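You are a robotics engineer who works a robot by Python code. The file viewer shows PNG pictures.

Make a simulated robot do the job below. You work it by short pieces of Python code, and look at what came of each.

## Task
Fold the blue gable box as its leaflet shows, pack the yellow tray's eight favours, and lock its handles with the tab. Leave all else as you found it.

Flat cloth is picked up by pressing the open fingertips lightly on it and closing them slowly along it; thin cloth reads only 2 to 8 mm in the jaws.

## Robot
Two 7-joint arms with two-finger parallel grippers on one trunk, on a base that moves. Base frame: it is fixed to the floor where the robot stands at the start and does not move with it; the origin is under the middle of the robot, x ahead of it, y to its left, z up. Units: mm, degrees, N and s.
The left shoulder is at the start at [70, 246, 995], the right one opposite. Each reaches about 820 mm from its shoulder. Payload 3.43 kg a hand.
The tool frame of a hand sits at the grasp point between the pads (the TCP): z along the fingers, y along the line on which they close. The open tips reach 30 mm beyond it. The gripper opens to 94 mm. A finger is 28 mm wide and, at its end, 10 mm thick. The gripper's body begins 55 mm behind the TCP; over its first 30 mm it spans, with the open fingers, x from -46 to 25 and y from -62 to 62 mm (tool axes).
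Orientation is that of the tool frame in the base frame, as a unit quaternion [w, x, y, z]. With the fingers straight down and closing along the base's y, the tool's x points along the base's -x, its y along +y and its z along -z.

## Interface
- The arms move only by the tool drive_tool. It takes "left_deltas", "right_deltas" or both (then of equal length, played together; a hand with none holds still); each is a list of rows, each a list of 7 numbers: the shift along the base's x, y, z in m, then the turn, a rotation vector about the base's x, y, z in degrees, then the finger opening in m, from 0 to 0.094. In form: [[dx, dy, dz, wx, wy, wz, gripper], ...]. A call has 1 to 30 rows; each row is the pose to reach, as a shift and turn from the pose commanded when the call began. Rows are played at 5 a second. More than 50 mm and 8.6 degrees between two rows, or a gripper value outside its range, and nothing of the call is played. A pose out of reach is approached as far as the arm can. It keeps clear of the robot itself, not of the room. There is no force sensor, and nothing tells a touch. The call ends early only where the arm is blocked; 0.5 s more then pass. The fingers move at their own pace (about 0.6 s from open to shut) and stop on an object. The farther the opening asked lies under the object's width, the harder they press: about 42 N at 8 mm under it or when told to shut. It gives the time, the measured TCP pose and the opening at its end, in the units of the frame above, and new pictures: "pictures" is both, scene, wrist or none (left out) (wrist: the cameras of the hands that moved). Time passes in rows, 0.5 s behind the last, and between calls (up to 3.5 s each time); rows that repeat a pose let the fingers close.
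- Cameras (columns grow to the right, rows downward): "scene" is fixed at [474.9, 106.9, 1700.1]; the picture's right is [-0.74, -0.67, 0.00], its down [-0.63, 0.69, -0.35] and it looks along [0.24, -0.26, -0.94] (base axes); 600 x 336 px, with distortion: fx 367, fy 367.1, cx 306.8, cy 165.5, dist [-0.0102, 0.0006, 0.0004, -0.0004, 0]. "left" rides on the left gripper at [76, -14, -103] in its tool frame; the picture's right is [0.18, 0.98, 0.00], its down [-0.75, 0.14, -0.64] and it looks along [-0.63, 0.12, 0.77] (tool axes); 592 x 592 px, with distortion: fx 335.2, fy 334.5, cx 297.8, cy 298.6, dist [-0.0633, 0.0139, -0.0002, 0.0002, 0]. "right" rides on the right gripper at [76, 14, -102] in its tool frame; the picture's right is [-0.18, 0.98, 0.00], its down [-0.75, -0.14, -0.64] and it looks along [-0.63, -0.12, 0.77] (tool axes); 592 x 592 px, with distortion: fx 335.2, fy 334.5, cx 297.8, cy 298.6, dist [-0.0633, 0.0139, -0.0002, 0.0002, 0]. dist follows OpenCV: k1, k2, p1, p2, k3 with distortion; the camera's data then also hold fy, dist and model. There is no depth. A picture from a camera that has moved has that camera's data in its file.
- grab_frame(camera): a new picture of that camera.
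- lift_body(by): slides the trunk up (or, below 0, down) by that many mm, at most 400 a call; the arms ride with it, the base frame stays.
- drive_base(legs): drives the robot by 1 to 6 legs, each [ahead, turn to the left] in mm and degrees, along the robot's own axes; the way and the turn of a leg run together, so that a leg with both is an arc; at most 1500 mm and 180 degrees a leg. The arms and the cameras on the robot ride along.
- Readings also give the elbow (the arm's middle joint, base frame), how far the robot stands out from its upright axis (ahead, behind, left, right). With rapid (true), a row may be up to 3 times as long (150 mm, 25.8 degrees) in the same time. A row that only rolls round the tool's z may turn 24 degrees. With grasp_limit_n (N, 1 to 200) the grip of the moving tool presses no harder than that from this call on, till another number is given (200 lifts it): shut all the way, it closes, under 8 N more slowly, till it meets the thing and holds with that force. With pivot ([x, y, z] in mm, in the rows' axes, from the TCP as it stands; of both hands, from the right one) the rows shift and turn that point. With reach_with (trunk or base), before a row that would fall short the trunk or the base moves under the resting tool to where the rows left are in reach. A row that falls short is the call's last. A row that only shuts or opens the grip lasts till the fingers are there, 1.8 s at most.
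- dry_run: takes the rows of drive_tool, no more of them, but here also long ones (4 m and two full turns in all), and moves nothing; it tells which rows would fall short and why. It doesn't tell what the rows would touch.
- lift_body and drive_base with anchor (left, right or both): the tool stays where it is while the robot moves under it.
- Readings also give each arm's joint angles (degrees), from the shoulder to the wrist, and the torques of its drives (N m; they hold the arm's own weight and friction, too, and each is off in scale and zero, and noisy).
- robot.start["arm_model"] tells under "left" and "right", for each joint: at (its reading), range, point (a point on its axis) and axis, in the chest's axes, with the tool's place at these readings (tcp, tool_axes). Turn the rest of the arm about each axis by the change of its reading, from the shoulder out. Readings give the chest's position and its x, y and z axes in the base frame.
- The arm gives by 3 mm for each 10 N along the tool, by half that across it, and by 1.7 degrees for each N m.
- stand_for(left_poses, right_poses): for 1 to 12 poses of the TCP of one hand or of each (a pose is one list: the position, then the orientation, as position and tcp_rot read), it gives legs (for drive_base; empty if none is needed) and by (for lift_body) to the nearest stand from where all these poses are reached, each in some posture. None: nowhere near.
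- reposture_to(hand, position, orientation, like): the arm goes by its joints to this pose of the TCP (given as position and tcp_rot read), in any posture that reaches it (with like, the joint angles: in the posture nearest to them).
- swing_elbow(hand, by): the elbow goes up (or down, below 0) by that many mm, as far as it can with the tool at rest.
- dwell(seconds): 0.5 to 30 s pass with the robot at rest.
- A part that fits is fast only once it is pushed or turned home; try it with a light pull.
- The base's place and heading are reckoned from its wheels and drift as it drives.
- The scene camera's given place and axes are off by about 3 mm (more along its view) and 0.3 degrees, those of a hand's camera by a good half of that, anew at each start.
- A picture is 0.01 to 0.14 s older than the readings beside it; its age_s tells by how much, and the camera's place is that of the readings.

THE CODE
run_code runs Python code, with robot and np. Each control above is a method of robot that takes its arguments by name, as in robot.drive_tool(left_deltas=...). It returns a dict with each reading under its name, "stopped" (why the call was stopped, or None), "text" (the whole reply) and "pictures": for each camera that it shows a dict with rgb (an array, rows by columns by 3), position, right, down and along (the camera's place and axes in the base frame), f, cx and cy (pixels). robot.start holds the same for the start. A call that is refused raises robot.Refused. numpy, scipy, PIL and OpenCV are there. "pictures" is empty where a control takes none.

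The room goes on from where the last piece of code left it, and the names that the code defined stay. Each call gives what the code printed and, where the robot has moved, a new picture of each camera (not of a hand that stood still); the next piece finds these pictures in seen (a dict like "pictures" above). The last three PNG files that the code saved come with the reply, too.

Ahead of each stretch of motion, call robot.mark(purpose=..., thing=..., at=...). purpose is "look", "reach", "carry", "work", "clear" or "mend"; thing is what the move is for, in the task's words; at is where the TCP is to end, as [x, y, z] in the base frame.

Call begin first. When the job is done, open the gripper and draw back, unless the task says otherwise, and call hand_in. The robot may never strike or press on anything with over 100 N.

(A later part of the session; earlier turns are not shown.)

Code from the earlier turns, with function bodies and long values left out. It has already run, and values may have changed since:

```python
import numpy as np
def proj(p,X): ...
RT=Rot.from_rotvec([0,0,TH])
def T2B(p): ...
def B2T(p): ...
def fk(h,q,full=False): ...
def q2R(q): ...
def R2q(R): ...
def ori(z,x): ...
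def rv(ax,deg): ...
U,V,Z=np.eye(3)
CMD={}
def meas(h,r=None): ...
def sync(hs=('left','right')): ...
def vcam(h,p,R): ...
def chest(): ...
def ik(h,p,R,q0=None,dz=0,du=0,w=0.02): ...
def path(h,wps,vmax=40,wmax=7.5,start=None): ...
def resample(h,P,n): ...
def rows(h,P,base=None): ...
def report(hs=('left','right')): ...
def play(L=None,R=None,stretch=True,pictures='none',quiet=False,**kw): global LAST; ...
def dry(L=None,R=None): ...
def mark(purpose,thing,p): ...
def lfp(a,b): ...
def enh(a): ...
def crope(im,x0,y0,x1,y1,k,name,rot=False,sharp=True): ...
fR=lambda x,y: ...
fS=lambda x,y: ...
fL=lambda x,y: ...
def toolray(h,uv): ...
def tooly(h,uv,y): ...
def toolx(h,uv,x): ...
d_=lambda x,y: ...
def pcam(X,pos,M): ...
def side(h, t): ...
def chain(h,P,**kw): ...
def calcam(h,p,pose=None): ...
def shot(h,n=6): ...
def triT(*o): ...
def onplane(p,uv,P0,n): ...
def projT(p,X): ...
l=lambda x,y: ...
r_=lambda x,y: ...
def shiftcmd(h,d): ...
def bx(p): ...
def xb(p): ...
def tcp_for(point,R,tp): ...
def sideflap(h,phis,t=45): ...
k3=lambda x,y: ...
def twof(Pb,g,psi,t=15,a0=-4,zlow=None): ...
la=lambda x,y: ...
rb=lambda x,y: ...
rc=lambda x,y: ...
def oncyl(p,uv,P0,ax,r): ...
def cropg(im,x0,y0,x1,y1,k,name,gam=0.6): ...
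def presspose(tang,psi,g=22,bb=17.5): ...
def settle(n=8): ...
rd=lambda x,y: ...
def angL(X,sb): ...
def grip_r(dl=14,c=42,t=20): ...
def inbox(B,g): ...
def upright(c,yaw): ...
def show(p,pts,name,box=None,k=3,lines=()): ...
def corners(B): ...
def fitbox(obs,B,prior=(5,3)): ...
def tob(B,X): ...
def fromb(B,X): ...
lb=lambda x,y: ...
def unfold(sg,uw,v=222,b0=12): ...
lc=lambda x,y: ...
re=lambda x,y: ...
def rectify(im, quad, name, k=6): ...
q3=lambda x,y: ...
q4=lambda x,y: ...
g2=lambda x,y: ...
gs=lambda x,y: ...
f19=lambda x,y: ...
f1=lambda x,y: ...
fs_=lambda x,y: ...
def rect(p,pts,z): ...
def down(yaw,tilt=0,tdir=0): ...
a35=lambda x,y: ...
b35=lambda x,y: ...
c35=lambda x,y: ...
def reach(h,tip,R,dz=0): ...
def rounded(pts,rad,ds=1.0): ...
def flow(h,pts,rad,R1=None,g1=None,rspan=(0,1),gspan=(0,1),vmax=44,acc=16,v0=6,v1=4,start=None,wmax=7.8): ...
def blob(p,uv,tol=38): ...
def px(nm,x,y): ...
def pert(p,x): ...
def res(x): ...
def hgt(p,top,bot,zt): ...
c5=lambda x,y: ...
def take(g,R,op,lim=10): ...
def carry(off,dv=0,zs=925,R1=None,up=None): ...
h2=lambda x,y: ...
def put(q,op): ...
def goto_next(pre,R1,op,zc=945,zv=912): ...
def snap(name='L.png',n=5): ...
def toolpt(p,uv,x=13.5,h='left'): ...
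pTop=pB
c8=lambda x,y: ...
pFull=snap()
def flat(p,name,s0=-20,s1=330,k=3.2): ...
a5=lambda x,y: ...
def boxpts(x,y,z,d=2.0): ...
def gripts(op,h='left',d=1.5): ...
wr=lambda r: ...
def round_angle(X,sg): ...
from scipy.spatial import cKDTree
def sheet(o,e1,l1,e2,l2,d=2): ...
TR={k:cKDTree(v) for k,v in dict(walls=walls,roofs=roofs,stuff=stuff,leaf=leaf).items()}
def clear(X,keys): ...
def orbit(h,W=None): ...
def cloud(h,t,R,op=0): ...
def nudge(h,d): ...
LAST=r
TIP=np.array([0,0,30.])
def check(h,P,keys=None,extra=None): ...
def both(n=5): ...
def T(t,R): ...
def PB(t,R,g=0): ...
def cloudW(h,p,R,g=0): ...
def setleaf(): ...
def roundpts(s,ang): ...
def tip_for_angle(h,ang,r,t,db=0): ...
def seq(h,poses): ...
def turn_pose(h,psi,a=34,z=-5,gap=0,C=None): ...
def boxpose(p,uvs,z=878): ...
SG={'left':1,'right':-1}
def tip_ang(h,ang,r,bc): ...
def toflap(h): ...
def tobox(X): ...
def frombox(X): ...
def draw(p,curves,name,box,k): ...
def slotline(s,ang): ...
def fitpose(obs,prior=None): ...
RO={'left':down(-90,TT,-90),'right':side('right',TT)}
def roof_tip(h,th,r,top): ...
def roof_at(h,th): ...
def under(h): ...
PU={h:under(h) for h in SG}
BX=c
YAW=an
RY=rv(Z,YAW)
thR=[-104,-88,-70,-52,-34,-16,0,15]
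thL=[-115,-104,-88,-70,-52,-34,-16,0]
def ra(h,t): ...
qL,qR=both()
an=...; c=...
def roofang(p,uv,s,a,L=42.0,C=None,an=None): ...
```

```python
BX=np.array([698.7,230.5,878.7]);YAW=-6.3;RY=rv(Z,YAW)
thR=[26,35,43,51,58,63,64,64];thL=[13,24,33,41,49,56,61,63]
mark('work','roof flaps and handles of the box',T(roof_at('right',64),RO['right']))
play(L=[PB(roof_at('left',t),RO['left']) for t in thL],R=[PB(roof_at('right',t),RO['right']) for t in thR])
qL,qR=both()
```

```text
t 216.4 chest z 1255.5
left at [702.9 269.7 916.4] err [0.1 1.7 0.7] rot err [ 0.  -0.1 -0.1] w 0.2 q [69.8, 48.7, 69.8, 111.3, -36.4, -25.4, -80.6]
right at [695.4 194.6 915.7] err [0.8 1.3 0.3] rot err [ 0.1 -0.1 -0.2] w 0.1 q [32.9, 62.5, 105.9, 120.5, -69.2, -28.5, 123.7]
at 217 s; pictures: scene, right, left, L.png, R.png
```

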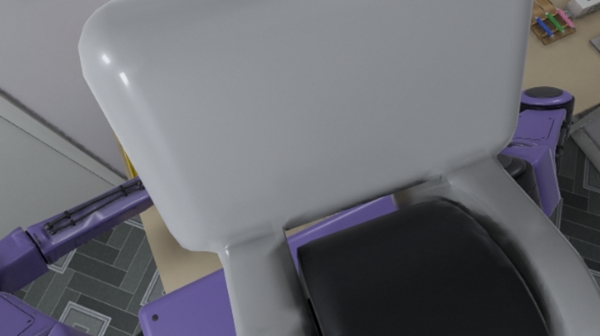

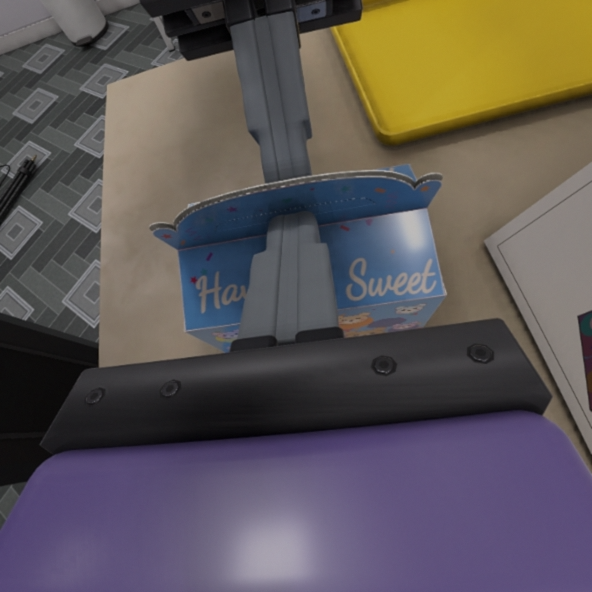

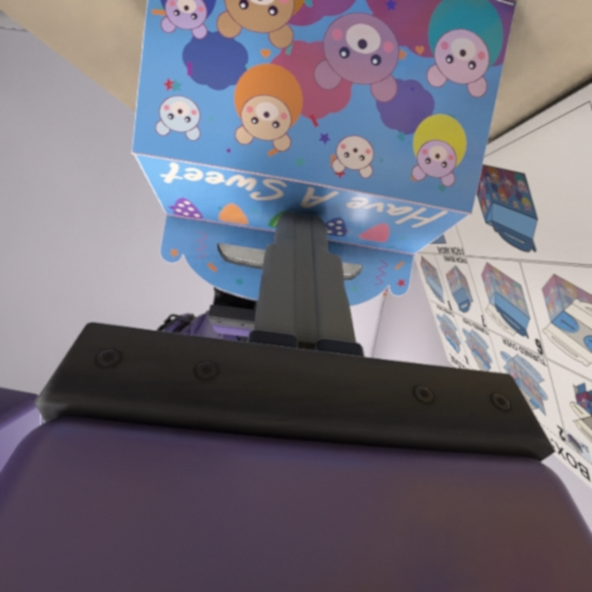

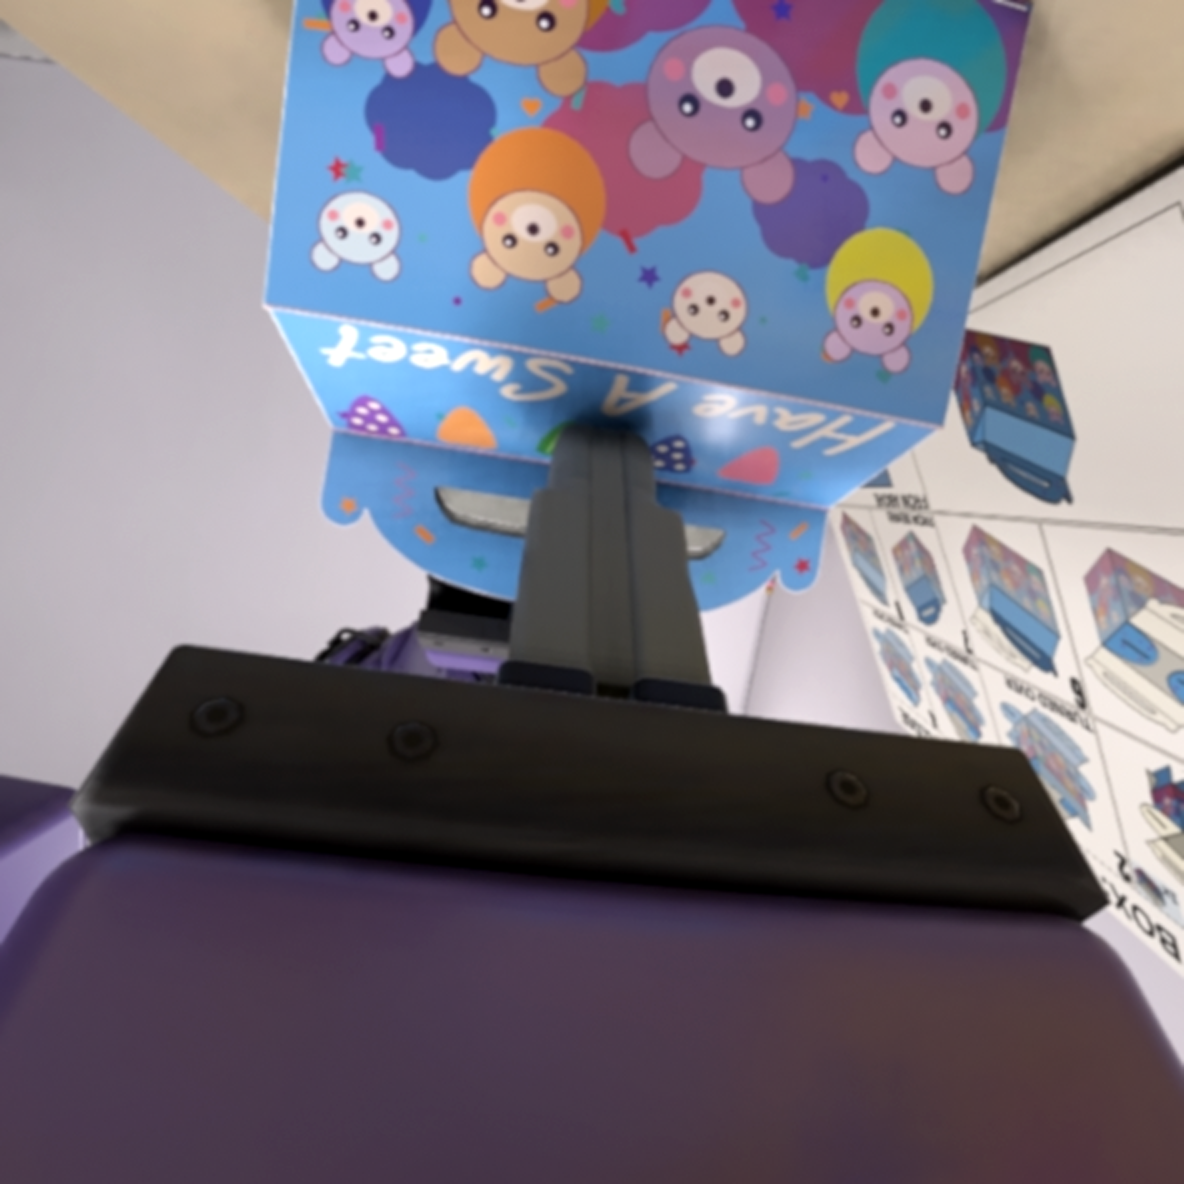

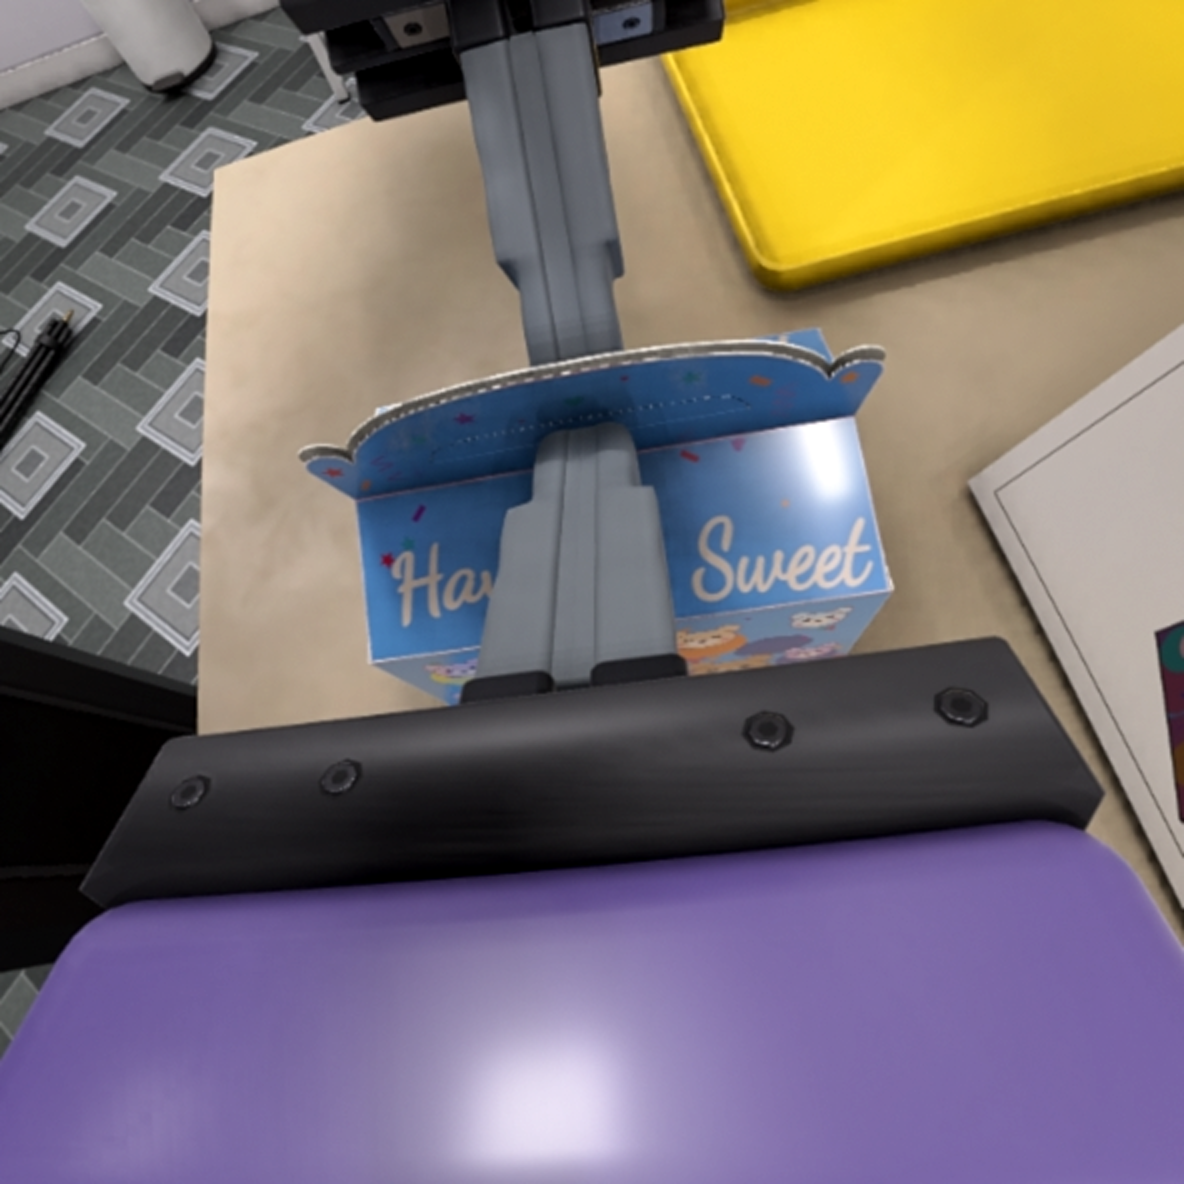

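```python
qL=shot('left',10);qR=shot('right',10);cL,cR=qL,qR
c,an=fitpose([(qR,[-63.8,-38.8,0],h2(370,663)),(qR,[63.8,-38.8,0],h2(893,589)),(qR,[63.8,38.8,0],h2(820,329)),(qR,[-63.8,38.8,0],h2(377,408)),(qL,[-63.8,38.8,0],h2(265,304)),(qL,[63.8,38.8,0],h2(945,426))])
print('tab',roofang(qR,(357,499),-1,-60.4,C=c,an=an),roofang(qR,(854,417),-1,60.4,C=c,an=an))
print('hole',roofang(qL,(332,430),1,-60.4,C=c,an=an),roofang(qL,(828,507),1,60.4,C=c,an=an))
for nm,u in [('crease',(332,430)),('crease',(828,507)),('hole base',(435,486)),('hole base',(724,529)),('hole top',(460,526)),('hole top',(520,539)),('hole top',(700,558)),('notch',(366,509)),('ear',(340,525))]:
    print(nm,tobox(onplane(qL,h2(*u),frombox([0,1,0]),RY.apply(V))).round(1))
print('ears',tobox(triT((qR,h2(316,448)),(qL,h2(340,525)))[0]),tobox(triT((qR,h2(868,347)),(qL,h2(800,591)))[0]))
crope(qR['rgb'],140,155,450,260,4,'a.png');crope(qL['rgb'],150,200,430,315,4,'b.png')
```

```text
fit [699.4 230.9 878.9  -5.9] cams [-0.7, -0.3, -0.2, -0.0, -0.1, 0.0, 0.7, 0.3, -0.4, 0.1, 0.1, 0.1] max res 1.5
tab (68.0, 0.5) (68.0, 1.9)
hole (62.25, 3.1) (63.25, 2.2)
crease [-61.3   1.   19.5]
crease [60.5  1.  19.3]
hole base [-36.3   1.   28.9]
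hole base [34.8  1.  28.8]
hole top [-29.4   1.   37.5]
hole top [-14.8   1.   38.5]
hole top [30.1  1.  36.8]
notch [-51.7   1.   36.6]
ear [-57.4   1.   41.3]
ears [-57.2  -0.7  40.9] [58.7 -1.1 41.8]
at 217 s; pictures: a.png, b.png
```

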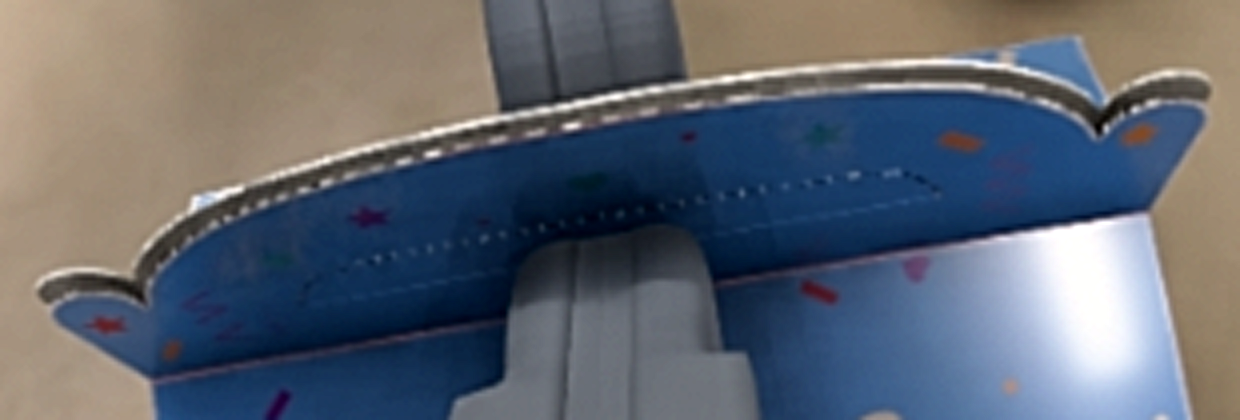

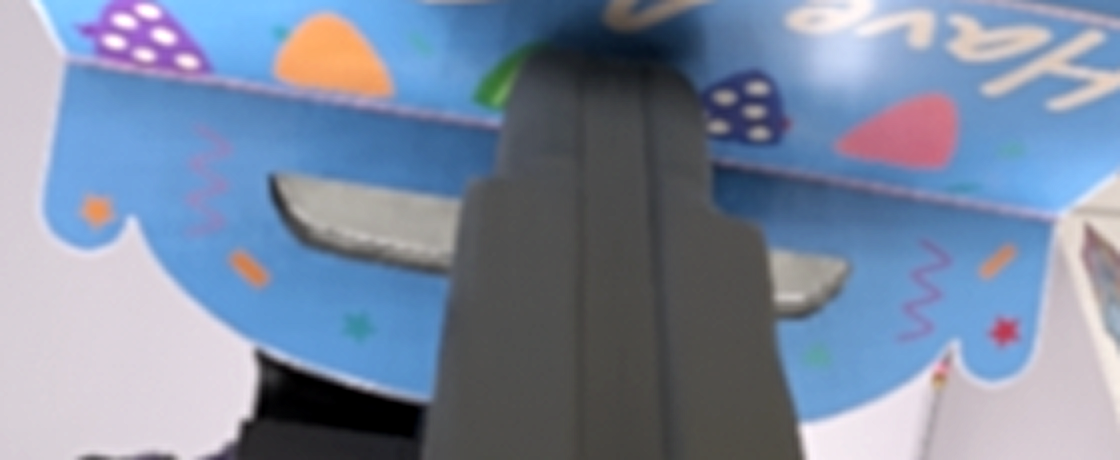

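```python
C0=np.array([699.2,228.8,878.6])
def dims(p,pts,C=C0):
    for nm,u in pts:
        X=onplane(p,h2(*u),C+[0,0,0],Z)-C;print('  ',nm,X[:2].round(1))
print('pTop');dims(pTop,[('tab hinge',(448,119)),('tab crease',(216,94)),('tab base',(178,230)),('tab top',(150,250)),('tab notch',(126,132)),('tab ear',(92,80)),('hole hinge',(847,205)),('hole crease',(1030,264)),('hole base',(1006,384)),('hole top',(1025,407)),('hole notch',(1079,323)),('hole ear',(1116,283))])
print('pFull');dims(pFull,[('hole hinge',(905,363)),('hole crease',(1003,162)),('hole base',(911,63)),('hole base',(760,25))])
crope(pTop['rgb'],410,90,580,350,5,'a.png');crope(pTop['rgb'],30,20,240,310,4,'b.png')
```

```text
pTop
   tab hinge [-63.2 -38. ]
   tab crease [-60.5 -79.5]
   tab base [-36.  -90.8]
   tab top [-31.2 -97.3]
   tab notch [-52.  -97.3]
   tab ear [ -59.4 -101.5]
   hole hinge [-63.1  38.9]
   hole crease [-60.6  80.8]
   hole base [-36.   90.1]
   hole top [-31.7  97.8]
   hole notch [-51.9  98.6]
   hole ear [-61.1 101.3]
pFull
   hole hinge [63.8 38.7]
   hole crease [60.3 81. ]
   hole base [35.9 91.3]
   hole base [ 9.2 91.1]
at 217 s; pictures: a.png, b.png
```

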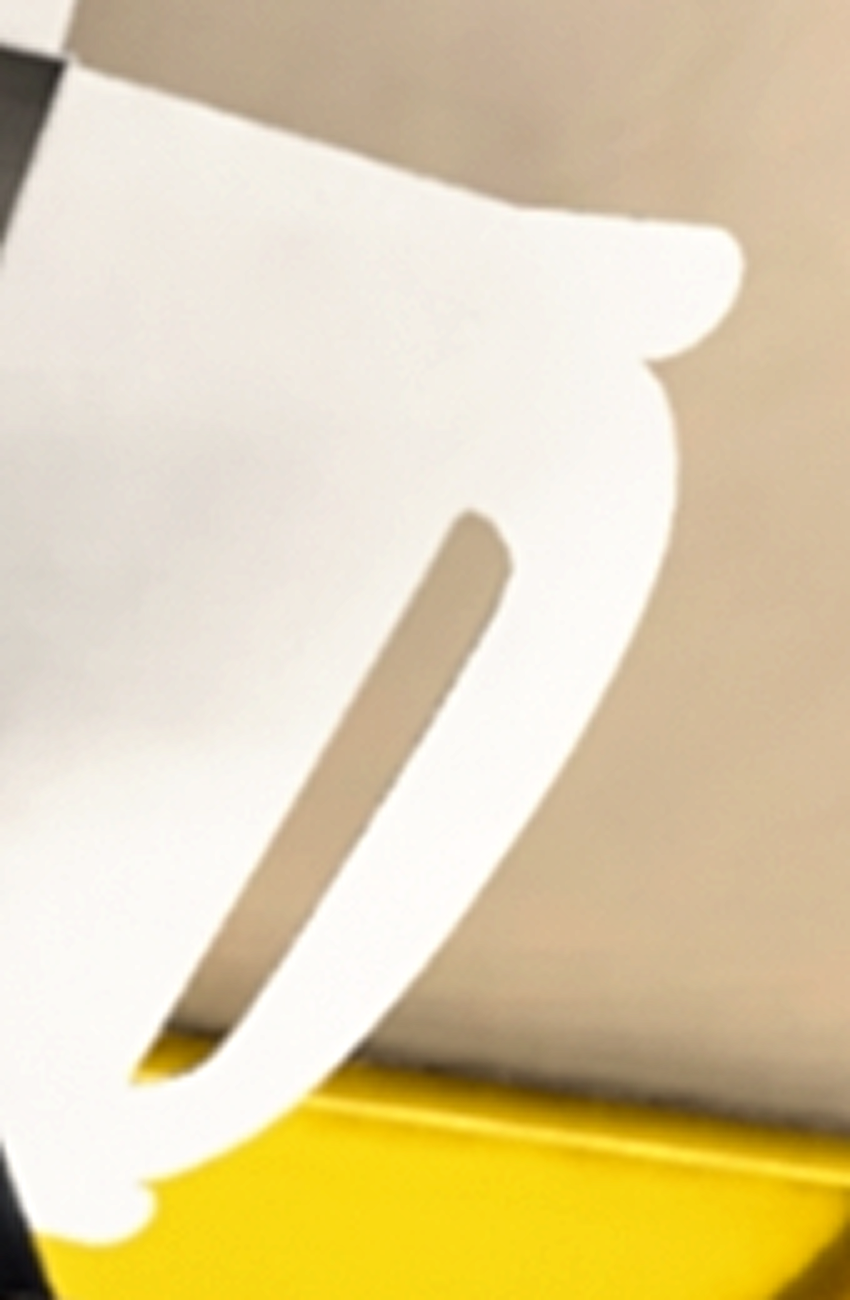

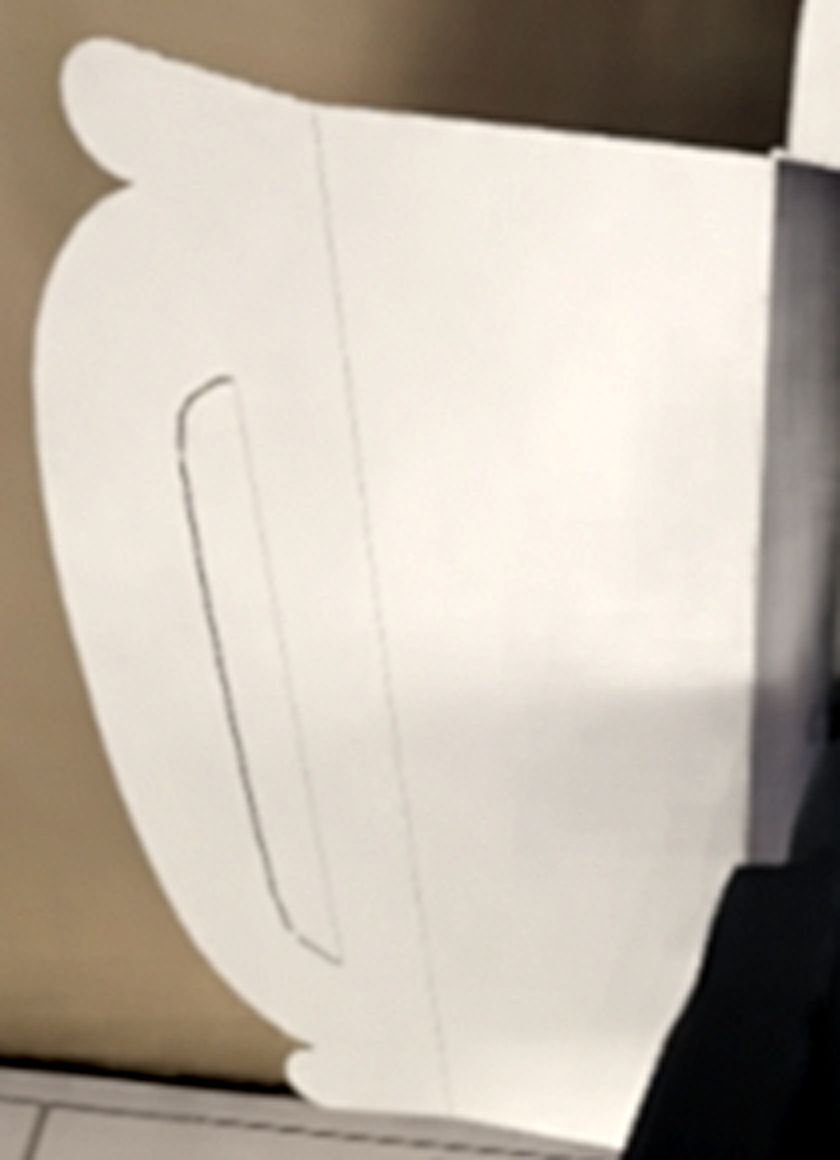

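```python
BX=np.array([699.2,230.8,878.8]);YAW=-6.0;RY=rv(Z,YAW);setleaf()
hz=lambda a:np.interp(abs(a),[0,20,35,45,50,52,56,60,63],[38,36.8,33,27.5,22,19,23,23.5,19])
def flappts(s,th,hb=0):
    t=np.radians(th);t2=np.radians(th-hb);P=[]
    for a in np.arange(-62,62.1,2):
        P+=[[a,s*(38.6-r*np.sin(t)),r*np.cos(t)] for r in np.arange(0,42.1,2)]
        P+=[[a,s*(38.6-42*np.sin(t)-r*np.sin(t2)),42*np.cos(t)+r*np.cos(t2)] for r in np.arange(0,hz(a)+.1,2)]
    return np.array(P)
TR['roofs']=cKDTree(np.vstack([flappts(1,3,5),flappts(-1,3,5)]))
RP=down(0,45,0);tipP=np.array([-48,0,17.0+9.55]);axP=RP.apply(Z)
RW=side('right',45)
back={h:[PB(roof_at(h,t),RO[h]) for t in (56,44,30,14,-2)] for h in SG}
PLp=back['left']+flow('left',[T([-10,85,42],RO['left']),T([-105,70,70],down(-35,45,-35)),T(tipP-axP*75,RP),T(tipP-axP*42,RP)],[(20,30),(35,30),(25,25)],RY*RP,94,rspan=(18,-35),gspan=(.3,.7),start=back['left'][-1],v0=14)
PRp=back['right']+flow('right',[T([0,-72,44],RW)],[],RY*RW,0,start=back['right'][-1],v0=12)
print([min(clear(np.vstack(cloudW('left',*x)),TR).values()) for x in PLp[4:]+[PB(tipP,RP,94)]])
print([min(clear(np.vstack(cloudW('right',*x)),TR).values()) for x in PRp[4:]])
print([cKDTree(np.vstack(cloudW('right',*PRp[-1]))).query(np.vstack(cloudW('left',*x)))[0].min().round() for x in PLp[-5:]+[PB(tipP,RP,94)]])
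dry(L=PLp+[PB(tipP,RP,94)]);print(chain('left',PLp),chain('left',PLp+[PB(tipP,RP,94)]))
def wedge(t,b,z,a=-5):
    R=side('right',t);return PB(np.array([a,b,z])-R.apply([13.5,0,0]),R)
Pw=PRp+path('right',[wedge(35,-12,42),wedge(20,0,37),wedge(15,2,30)],start=PRp[-1]);dry(R=Pw);print(chain('right',Pw))
print('hands',cKDTree(np.vstack(cloudW('right',*Pw[-1]))).query(np.vstack(cloudW('left',*PB(tipP,RP,0))))[0].min())
```

```text
[3.9, 21.9, 33.9, 35.0, 31.7, 26.9, 23.5, 26.0, 31.9, 39.7, 48.2, 56.9, 50.3, 40.5, 32.6, 19.1, 12.3, 9.3]
[3.9, 12.3, 20.3, 25.6]
[np.float64(107.0), np.float64(94.0), np.float64(80.0), np.float64(67.0), np.float64(60.0), np.float64(35.0)]
left 22 left hand would fall short: row 12, 13, 14, 15, 16, 17, 18, 19, 20, 21, 22 (row 12: joint 4 at its end (1 is at the shoulder); short by 15.0 mm and 8.0 degrees; the last pose is in reach with the trunk moved by -350.0 mm; with reach_with the robot looks for a place from which the rows are in reach)
(array([ 91.6,  -6.3,  55.4, 133.3,  -5.9, 124.3, -80.5]), 0.0003948116220803522) (array([ 88.3,  -3.2,  52.1, 127.7,  -7.7, 117. , -80.3]), 0.0017201805446028)
right 13 every row is in reach
(array([ -10.2,   -2.7,  147. ,  127.7, -134.1, -133.2,  172. ]), 35.4200460542589)
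hands 18.577205014617334
at 217 s; pictures: scene
```

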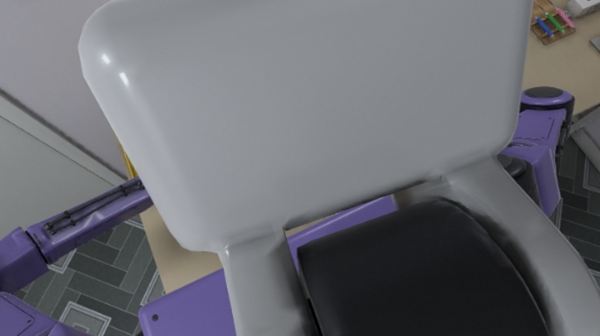

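```python
def chainp(h,P,q=None,**kw):
    out=[]
    for p,R,g in P: q,e=ik(h,p,R,q,**kw);out.append((round(e,1),q.round().astype(int).tolist()))
    return out
for du,dz in ((-130,0),(-170,0),(-130,-100),(-170,-100)):
    o=chainp('left',PLp[4:]+[PB(tipP,RP,94)],du=du,dz=dz,w=0.05);print(du,dz,'L max err',max(e for e,q in o));print('   ',o[6],o[11],o[-3],o[-1])
    o=chainp('right',Pw[4:],du=du,dz=dz,w=0.05);print('  R max err',max(e for e,q in o),o[3],o[-1])
print(robot.stand_for(left_poses=[list(T2B(p))+list(np.roll((RT*R).as_quat(),1)) for p,R,g in (PLp[4],PLp[-1],PB(tipP,RP,94))],right_poses=[list(T2B(p))+list(np.roll((RT*R).as_quat(),1)) for p,R,g in (PRp[-1],Pw[-1])])['text'])
```

```text
-130 0 L max err 0.1
    (0.1, [104, 50, 39, 124, -31, 13, -71]) (0.0, [107, 25, 43, 139, -8, 78, -80]) (0.0, [100, 6, 55, 124, 7, 96, -80]) (0.0, [95, 6, 52, 115, 6, 90, -80])
  R max err 0.4 (0.0, [51, 56, 108, 103, -63, -56, 140]) (0.1, [102, 24, 53, 97, -62, -50, 172])
-170 0 L max err 0.1
    (0.1, [101, 48, 43, 116, -31, 6, -67]) (0.0, [111, 23, 40, 133, -3, 68, -75]) (0.0, [105, 5, 51, 119, 15, 85, -76]) (0.0, [99, 4, 49, 109, 13, 79, -77])
  R max err 0.2 (0.0, [54, 50, 108, 93, -59, -60, 137]) (0.2, [86, 28, 74, 87, -68, -68, 172])
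-130 -100 L max err 20.0
    (0.1, [134, 44, 26, 133, -42, 9, -41]) (14.8, [155, -1, 39, 144, 23, 42, -40]) (0.0, [153, -14, 51, 131, 55, 51, -48]) (0.0, [145, -19, 44, 124, 48, 49, -44])
  R max err 0.2 (0.0, [62, 60, 110, 111, -57, -65, 152]) (0.0, [115, 27, 55, 102, -49, -59, 172])
-170 -100 L max err 0.1
    (0.1, [127, 46, 33, 125, -41, 2, -39]) (0.0, [153, 1, 33, 141, 14, 41, -37]) (0.0, [153, -16, 45, 126, 56, 44, -48]) (0.0, [144, -20, 39, 118, 50, 43, -45])
  R max err 0.1 (0.0, [64, 54, 109, 101, -54, -68, 149]) (0.1, [105, 28, 66, 92, -51, -69, 172])
legs: [[-75.0, 0.0]]
by: 0.0
at 217 s; pictures: scene
```

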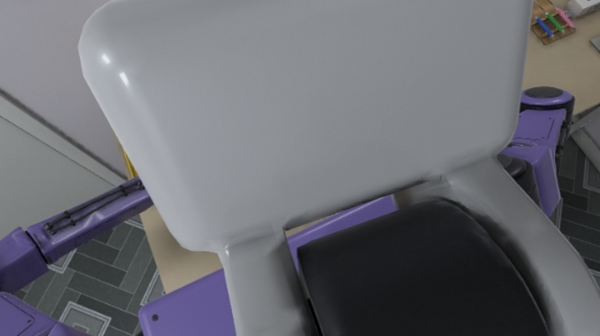

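```python
PLb=back['left']+flow('left',[T([-12,85,45],RO['left'])],[],None,0,start=back['left'][-1],v0=14)
mark('clear','roof flaps of the box',PRp[-1][0])
play(L=PLb,R=PRp,stretch=False)
settle(6)
qL,qR=both()
```

```text
t 218.7 chest z 1255.5
left at [698.8 341.7 939.6] err [-0.1 -0.7  0.8] rot err [-0.  -0.2 -0.5] w 0.2 q [71.2, 63.2, 71.1, 116.7, -31.0, -35.7, -84.0]
right at [688.9 136.6 943.2] err [-0.5 -1.5 -0.8] rot err [ 0.2  0.  -0.1] w 0.1 q [44.5, 73.2, 102.3, 129.9, -79.8, -41.8, 148.1]
at 219 s; pictures: scene, right, left, L.png, R.png
```

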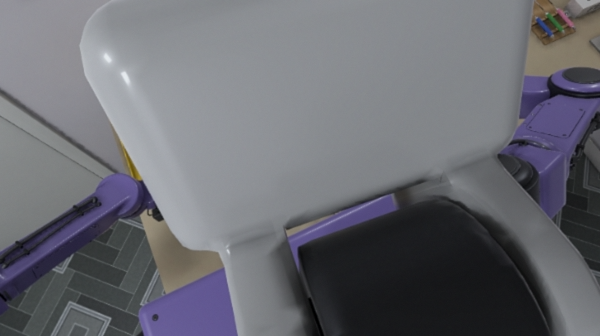

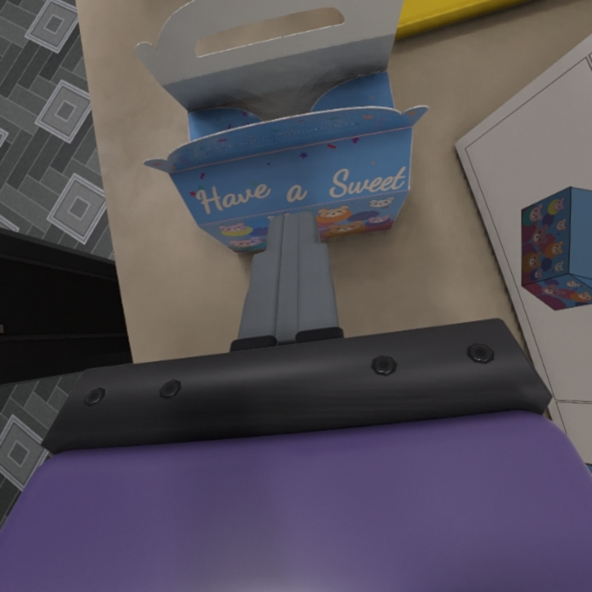

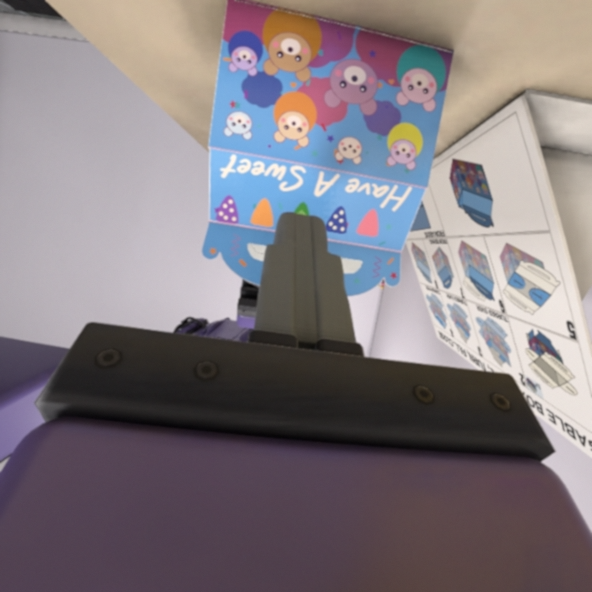

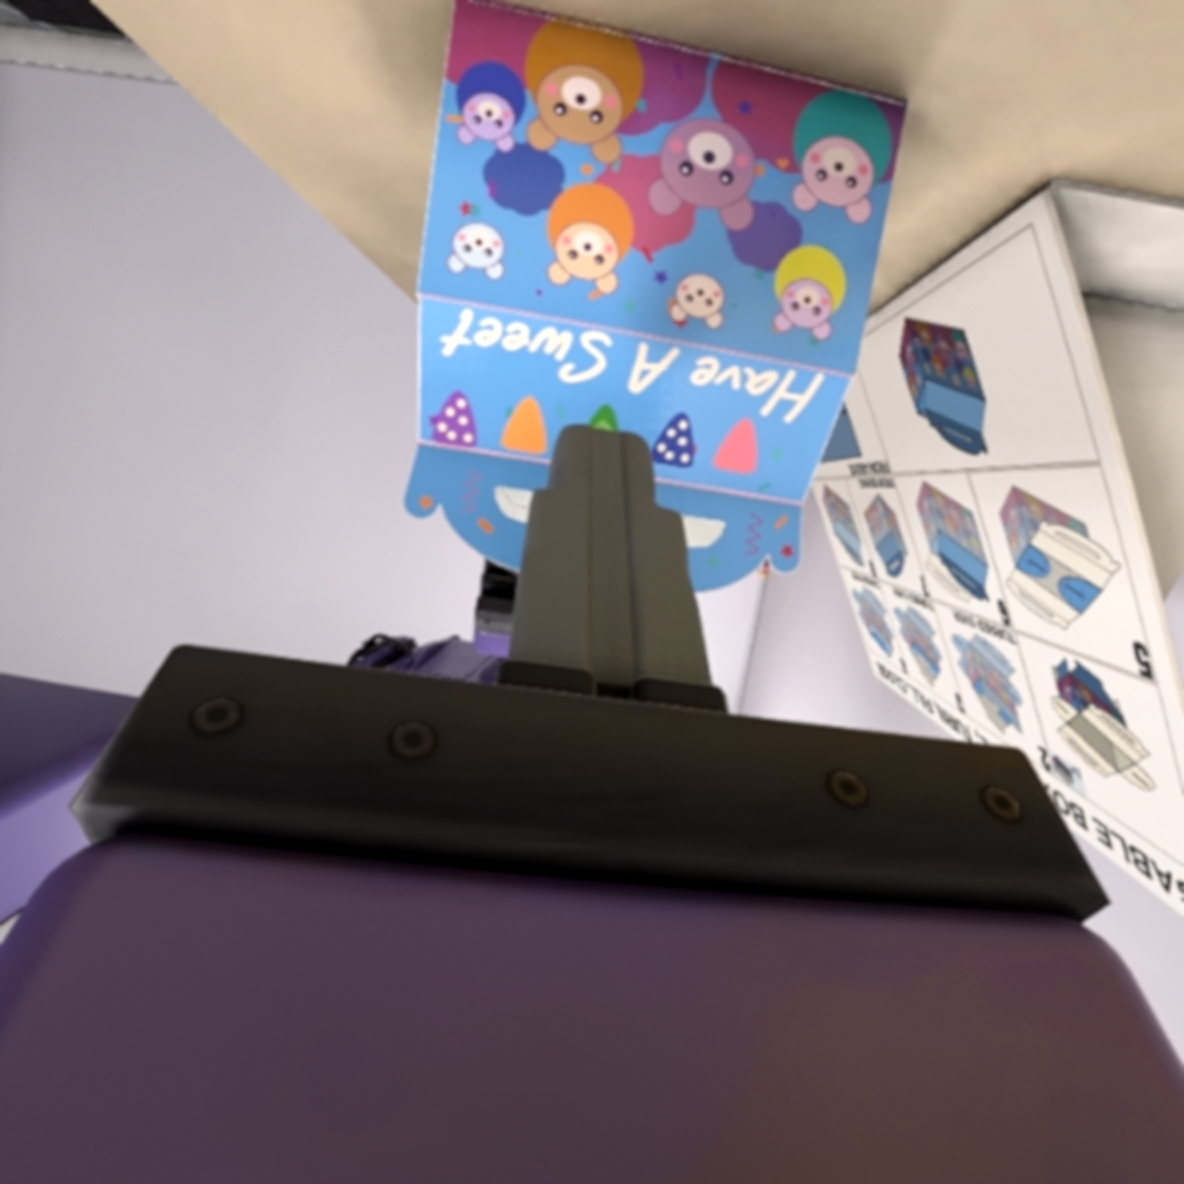

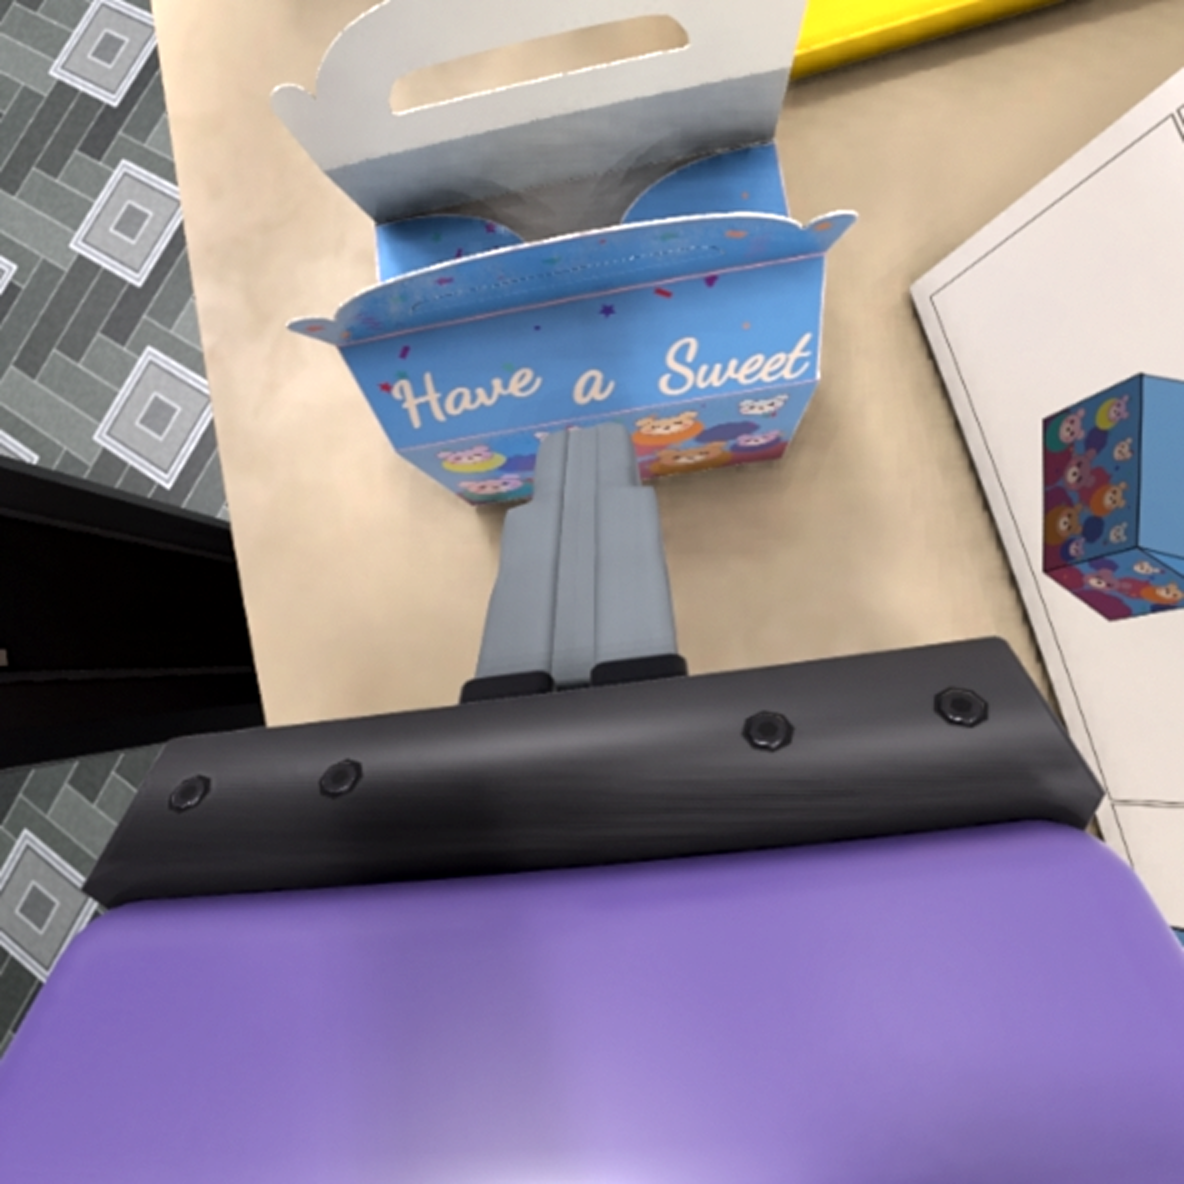

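```python
c,an=fitpose([(qR,[-63.8,-38.8,0],h2(398,452)),(qR,[63.8,-38.8,0],h2(819,378)),(qR,[63.8,38.8,0],h2(776,142)),(qR,[-63.8,38.8,0],h2(376,224)),(qL,[-63.8,38.8,0],h2(418,294)),(qL,[63.8,38.8,0],h2(856,375)),(qL,[63.8,38.8,-77.6],h2(908,102))])
print('tab',roofang(qR,(340,347),-1,-60.4,C=c,an=an),roofang(qR,(827,253),-1,60.4,C=c,an=an),'hole',roofang(qR,(327,172),1,-60.4,C=c,an=an),roofang(qR,(791,66),1,60.4,C=c,an=an))
print('hole ear',tobox(triT((qR,h2(283,86)),(qL,h2(418,517)))[0]))
pl,Rl,gl=CMD['left'];x0=np.array(LAST['robot x, y, heading'])
mark('reach','handles of the box',T(tipP,RP))
r=robot.drive_base(legs=[[-160,0]],anchor='right');LAST=r;print(r['text'])
x1=np.array(r['robot x, y, heading']);d=B2T(np.r_[x1[:2]-x0[:2],0]);print('moved',d)
CMD['left']=(pl+d,rv(Z,x1[2]-x0[2])*Rl,gl)
for h in ('left','right'): print(h,meas(h)[0]-CMD[h][0],np.degrees((meas(h)[1]*CMD[h][1].inv()).as_rotvec()))
qL,qR=both()
```

```text
fit [698.9 229.7 878.7  -5.9] cams [0.3, 0.6, 1.0, 0.1, -0.2, -0.0, -0.3, -0.6, -1.2, 0.3, 0.1, 0.0] max res 1.5
tab (18.0, 1.3) (17.75, 1.9) hole (20.5, 0.5) (20.0, 0.8)
hole ear [-58.5  26.4  63.3]
time_s: 222.7
left_position: [625.3, 122.9, 938.2]
left_tcp_rot: [0.258, 0.743, 0.445, -0.428]
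left_width: 0.2
left_joint angles: [71.2, 63.3, 71.1, 116.7, -30.8, -35.9, -84.0]
left_joint torques: [10.59, 1.5, 7.11, 3.71, 0.3, -0.02, 0.06]
left_elbow: [638.1, 555.3, 1197.1]
right_position: [689.6, -123.9, 944.0]
right_tcp_rot: [-0.199, 0.79, 0.477, 0.329]
right_width: 0.1
right_joint angles: [53.2, 51.8, 108.1, 96.2, -60.1, -58.9, 138.0]
right_joint torques: [13.61, 4.19, 8.62, 3.72, 0.48, 0.47, 0.02]
right_elbow: [310.5, -335.0, 1143.5]
trunk travel left (down, up): [-836.0, 4.0]
robot x, y, heading: [256.3, 171.3, -21.6]
stands out: [556.0, 272.0, 565.0, 531.0]
chest position: [259.1, 174.7, 1256.3]
chest axes: [[0.9294, -0.369, -0.0004], [0.369, 0.9294, 0.0], [0.0004, -0.0002, 1.0]]
moved [-165.9   -0.8    0. ]
left [ 2.5  3.7 -0.6] [ 0.  -0.1 -0.8]
right [-2.9  1.8 -0. ] [ 0.2  0.  -0. ]
at 223 s; pictures: scene, left, L.png, R.png
```

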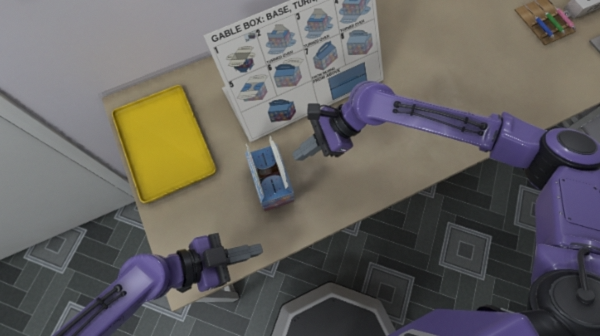

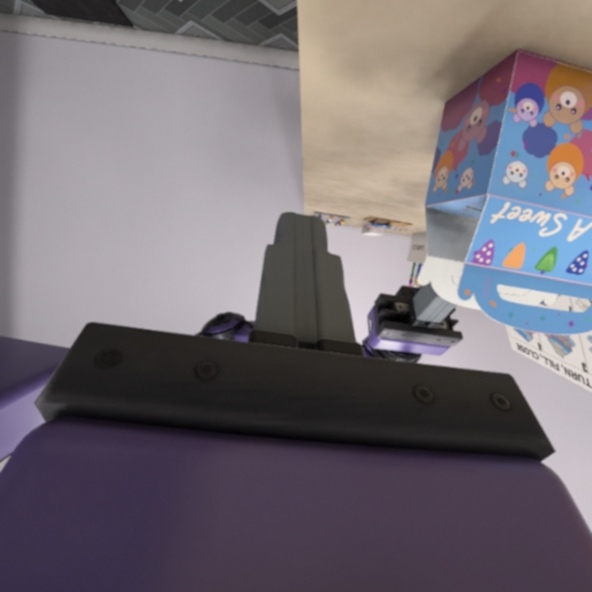

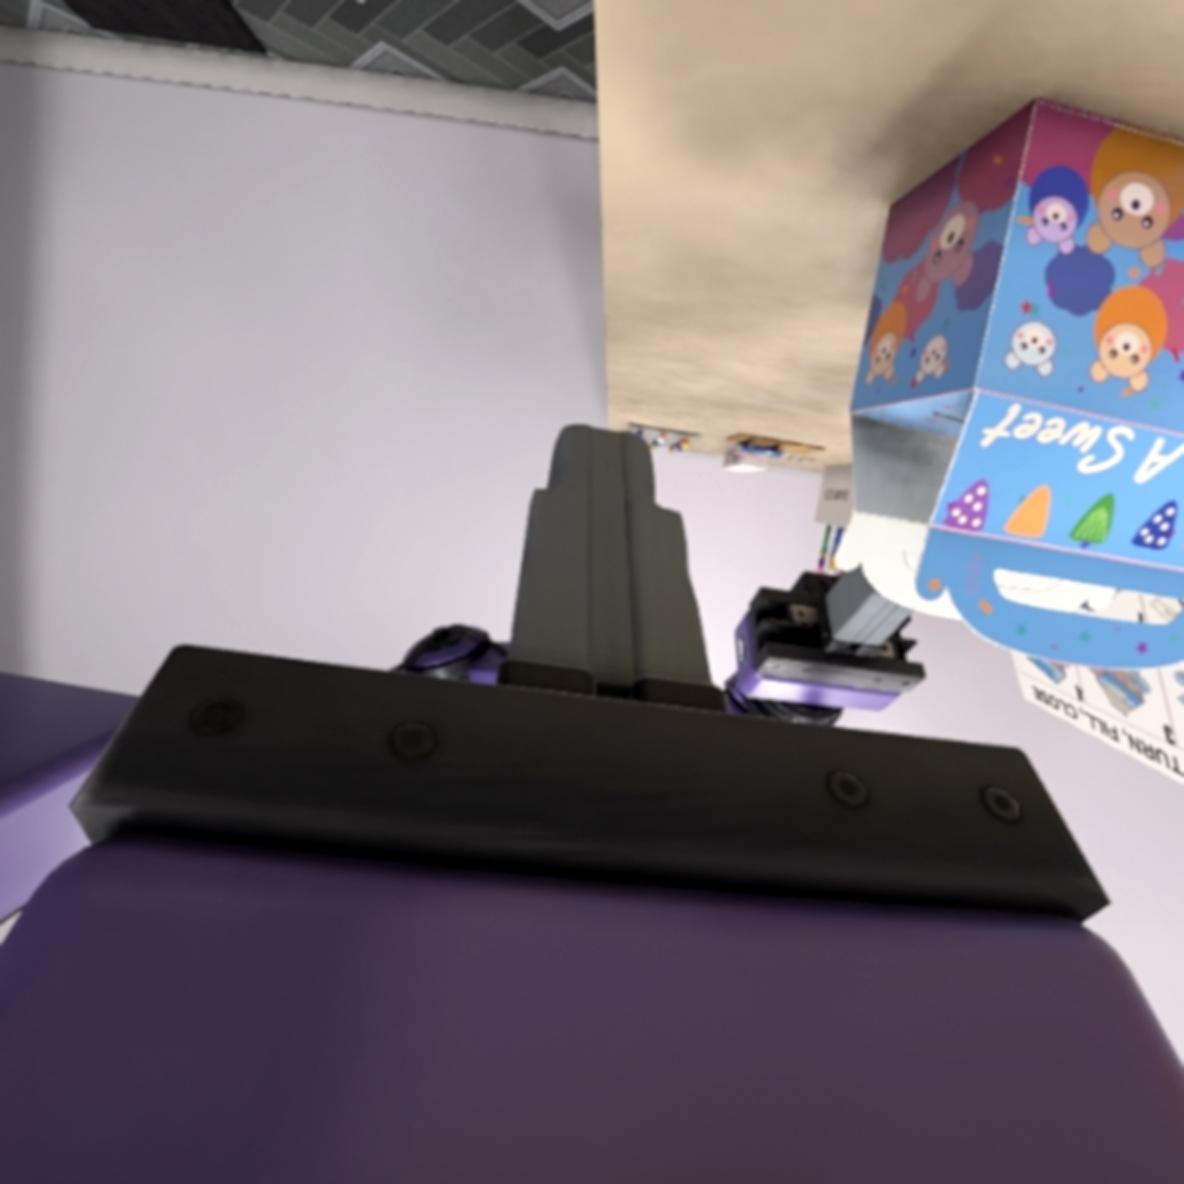

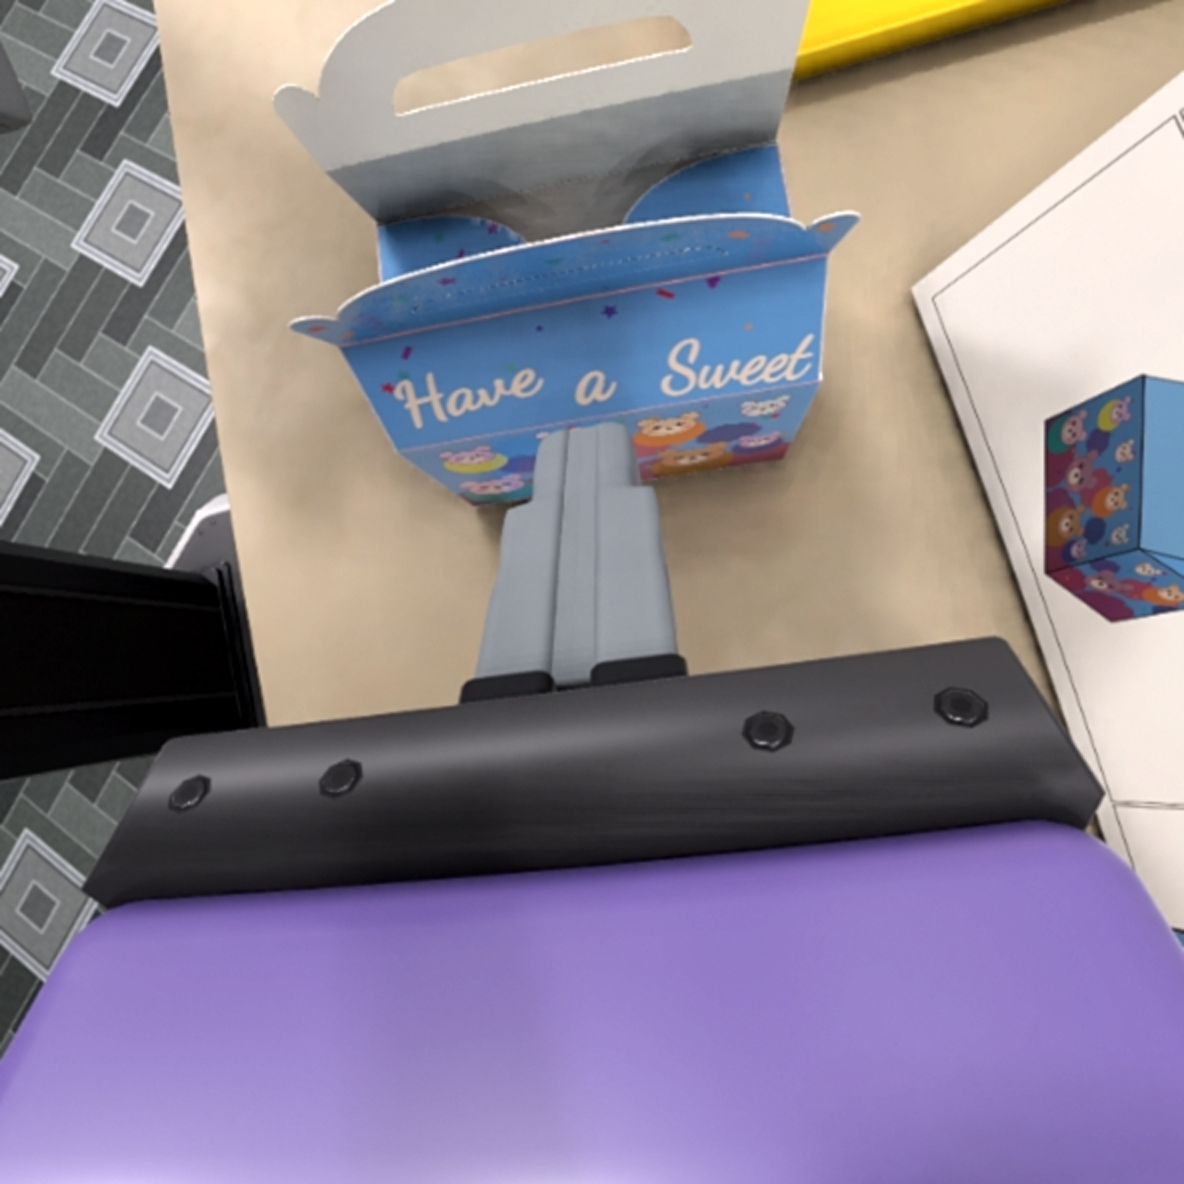

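```python
c,an=fitpose([(qR,[-63.8,-38.8,0],h2(400,453)),(qR,[63.8,-38.8,0],h2(822,380)),(qR,[63.8,38.8,0],h2(779,144)),(qR,[-63.8,38.8,0],h2(378,225)),(qL,[-63.8,38.8,0],h2(975,389)),(qL,[-63.8,-38.8,0],h2(852,412)),(qL,[-63.8,38.8,-77.6],h2(1036,99)),(qL,[-63.8,-38.8,-77.6],h2(891,205))])
BX=c;YAW=an;RY=rv(Z,YAW);setleaf()
CMD['left']=(meas('left')[0],rv(Z,-0.4)*CMD['left'][1],0);nudge('right',[-1.8,2.0,0])
TR['roofs']=cKDTree(np.vstack([flappts(1,20,25),flappts(-1,18,25)]))
print(tobox(CMD['left'][0]+CMD['left'][1].apply(TIP)))
PLp=flow('left',[T([-130,25,72],down(-25,45,-25)),T(tipP-axP*65,RP),T(tipP-axP*34,RP)],[(35,15),(18,22)],RY*RP,90,rspan=(0,-22),gspan=(.2,.75))
print([min(clear(np.vstack(cloudW('left',*x)),TR).values()) for x in PLp+[PB(tipP,RP,90)]])
dry(L=PLp+[PB(tipP,RP,90)])
```

```text
fit [695.4 231.7 878.9  -5.7] cams [-0.8, 0.6, 0.5, 0.1, -0.1, 0.2, 0.8, -0.6, -1.2, -0.2, 0.0, 0.1] max res 2.3
[-170.5   71.2   44.3]
[97.8, 88.8, 79.5, 69.8, 61.8, 55.5, 50.8, 47.3, 44.6, 41.3, 39.4, 33.0, 19.6, 17.0, 11.4]
left 15 every row is in reach
at 223 s; pictures: scene
```

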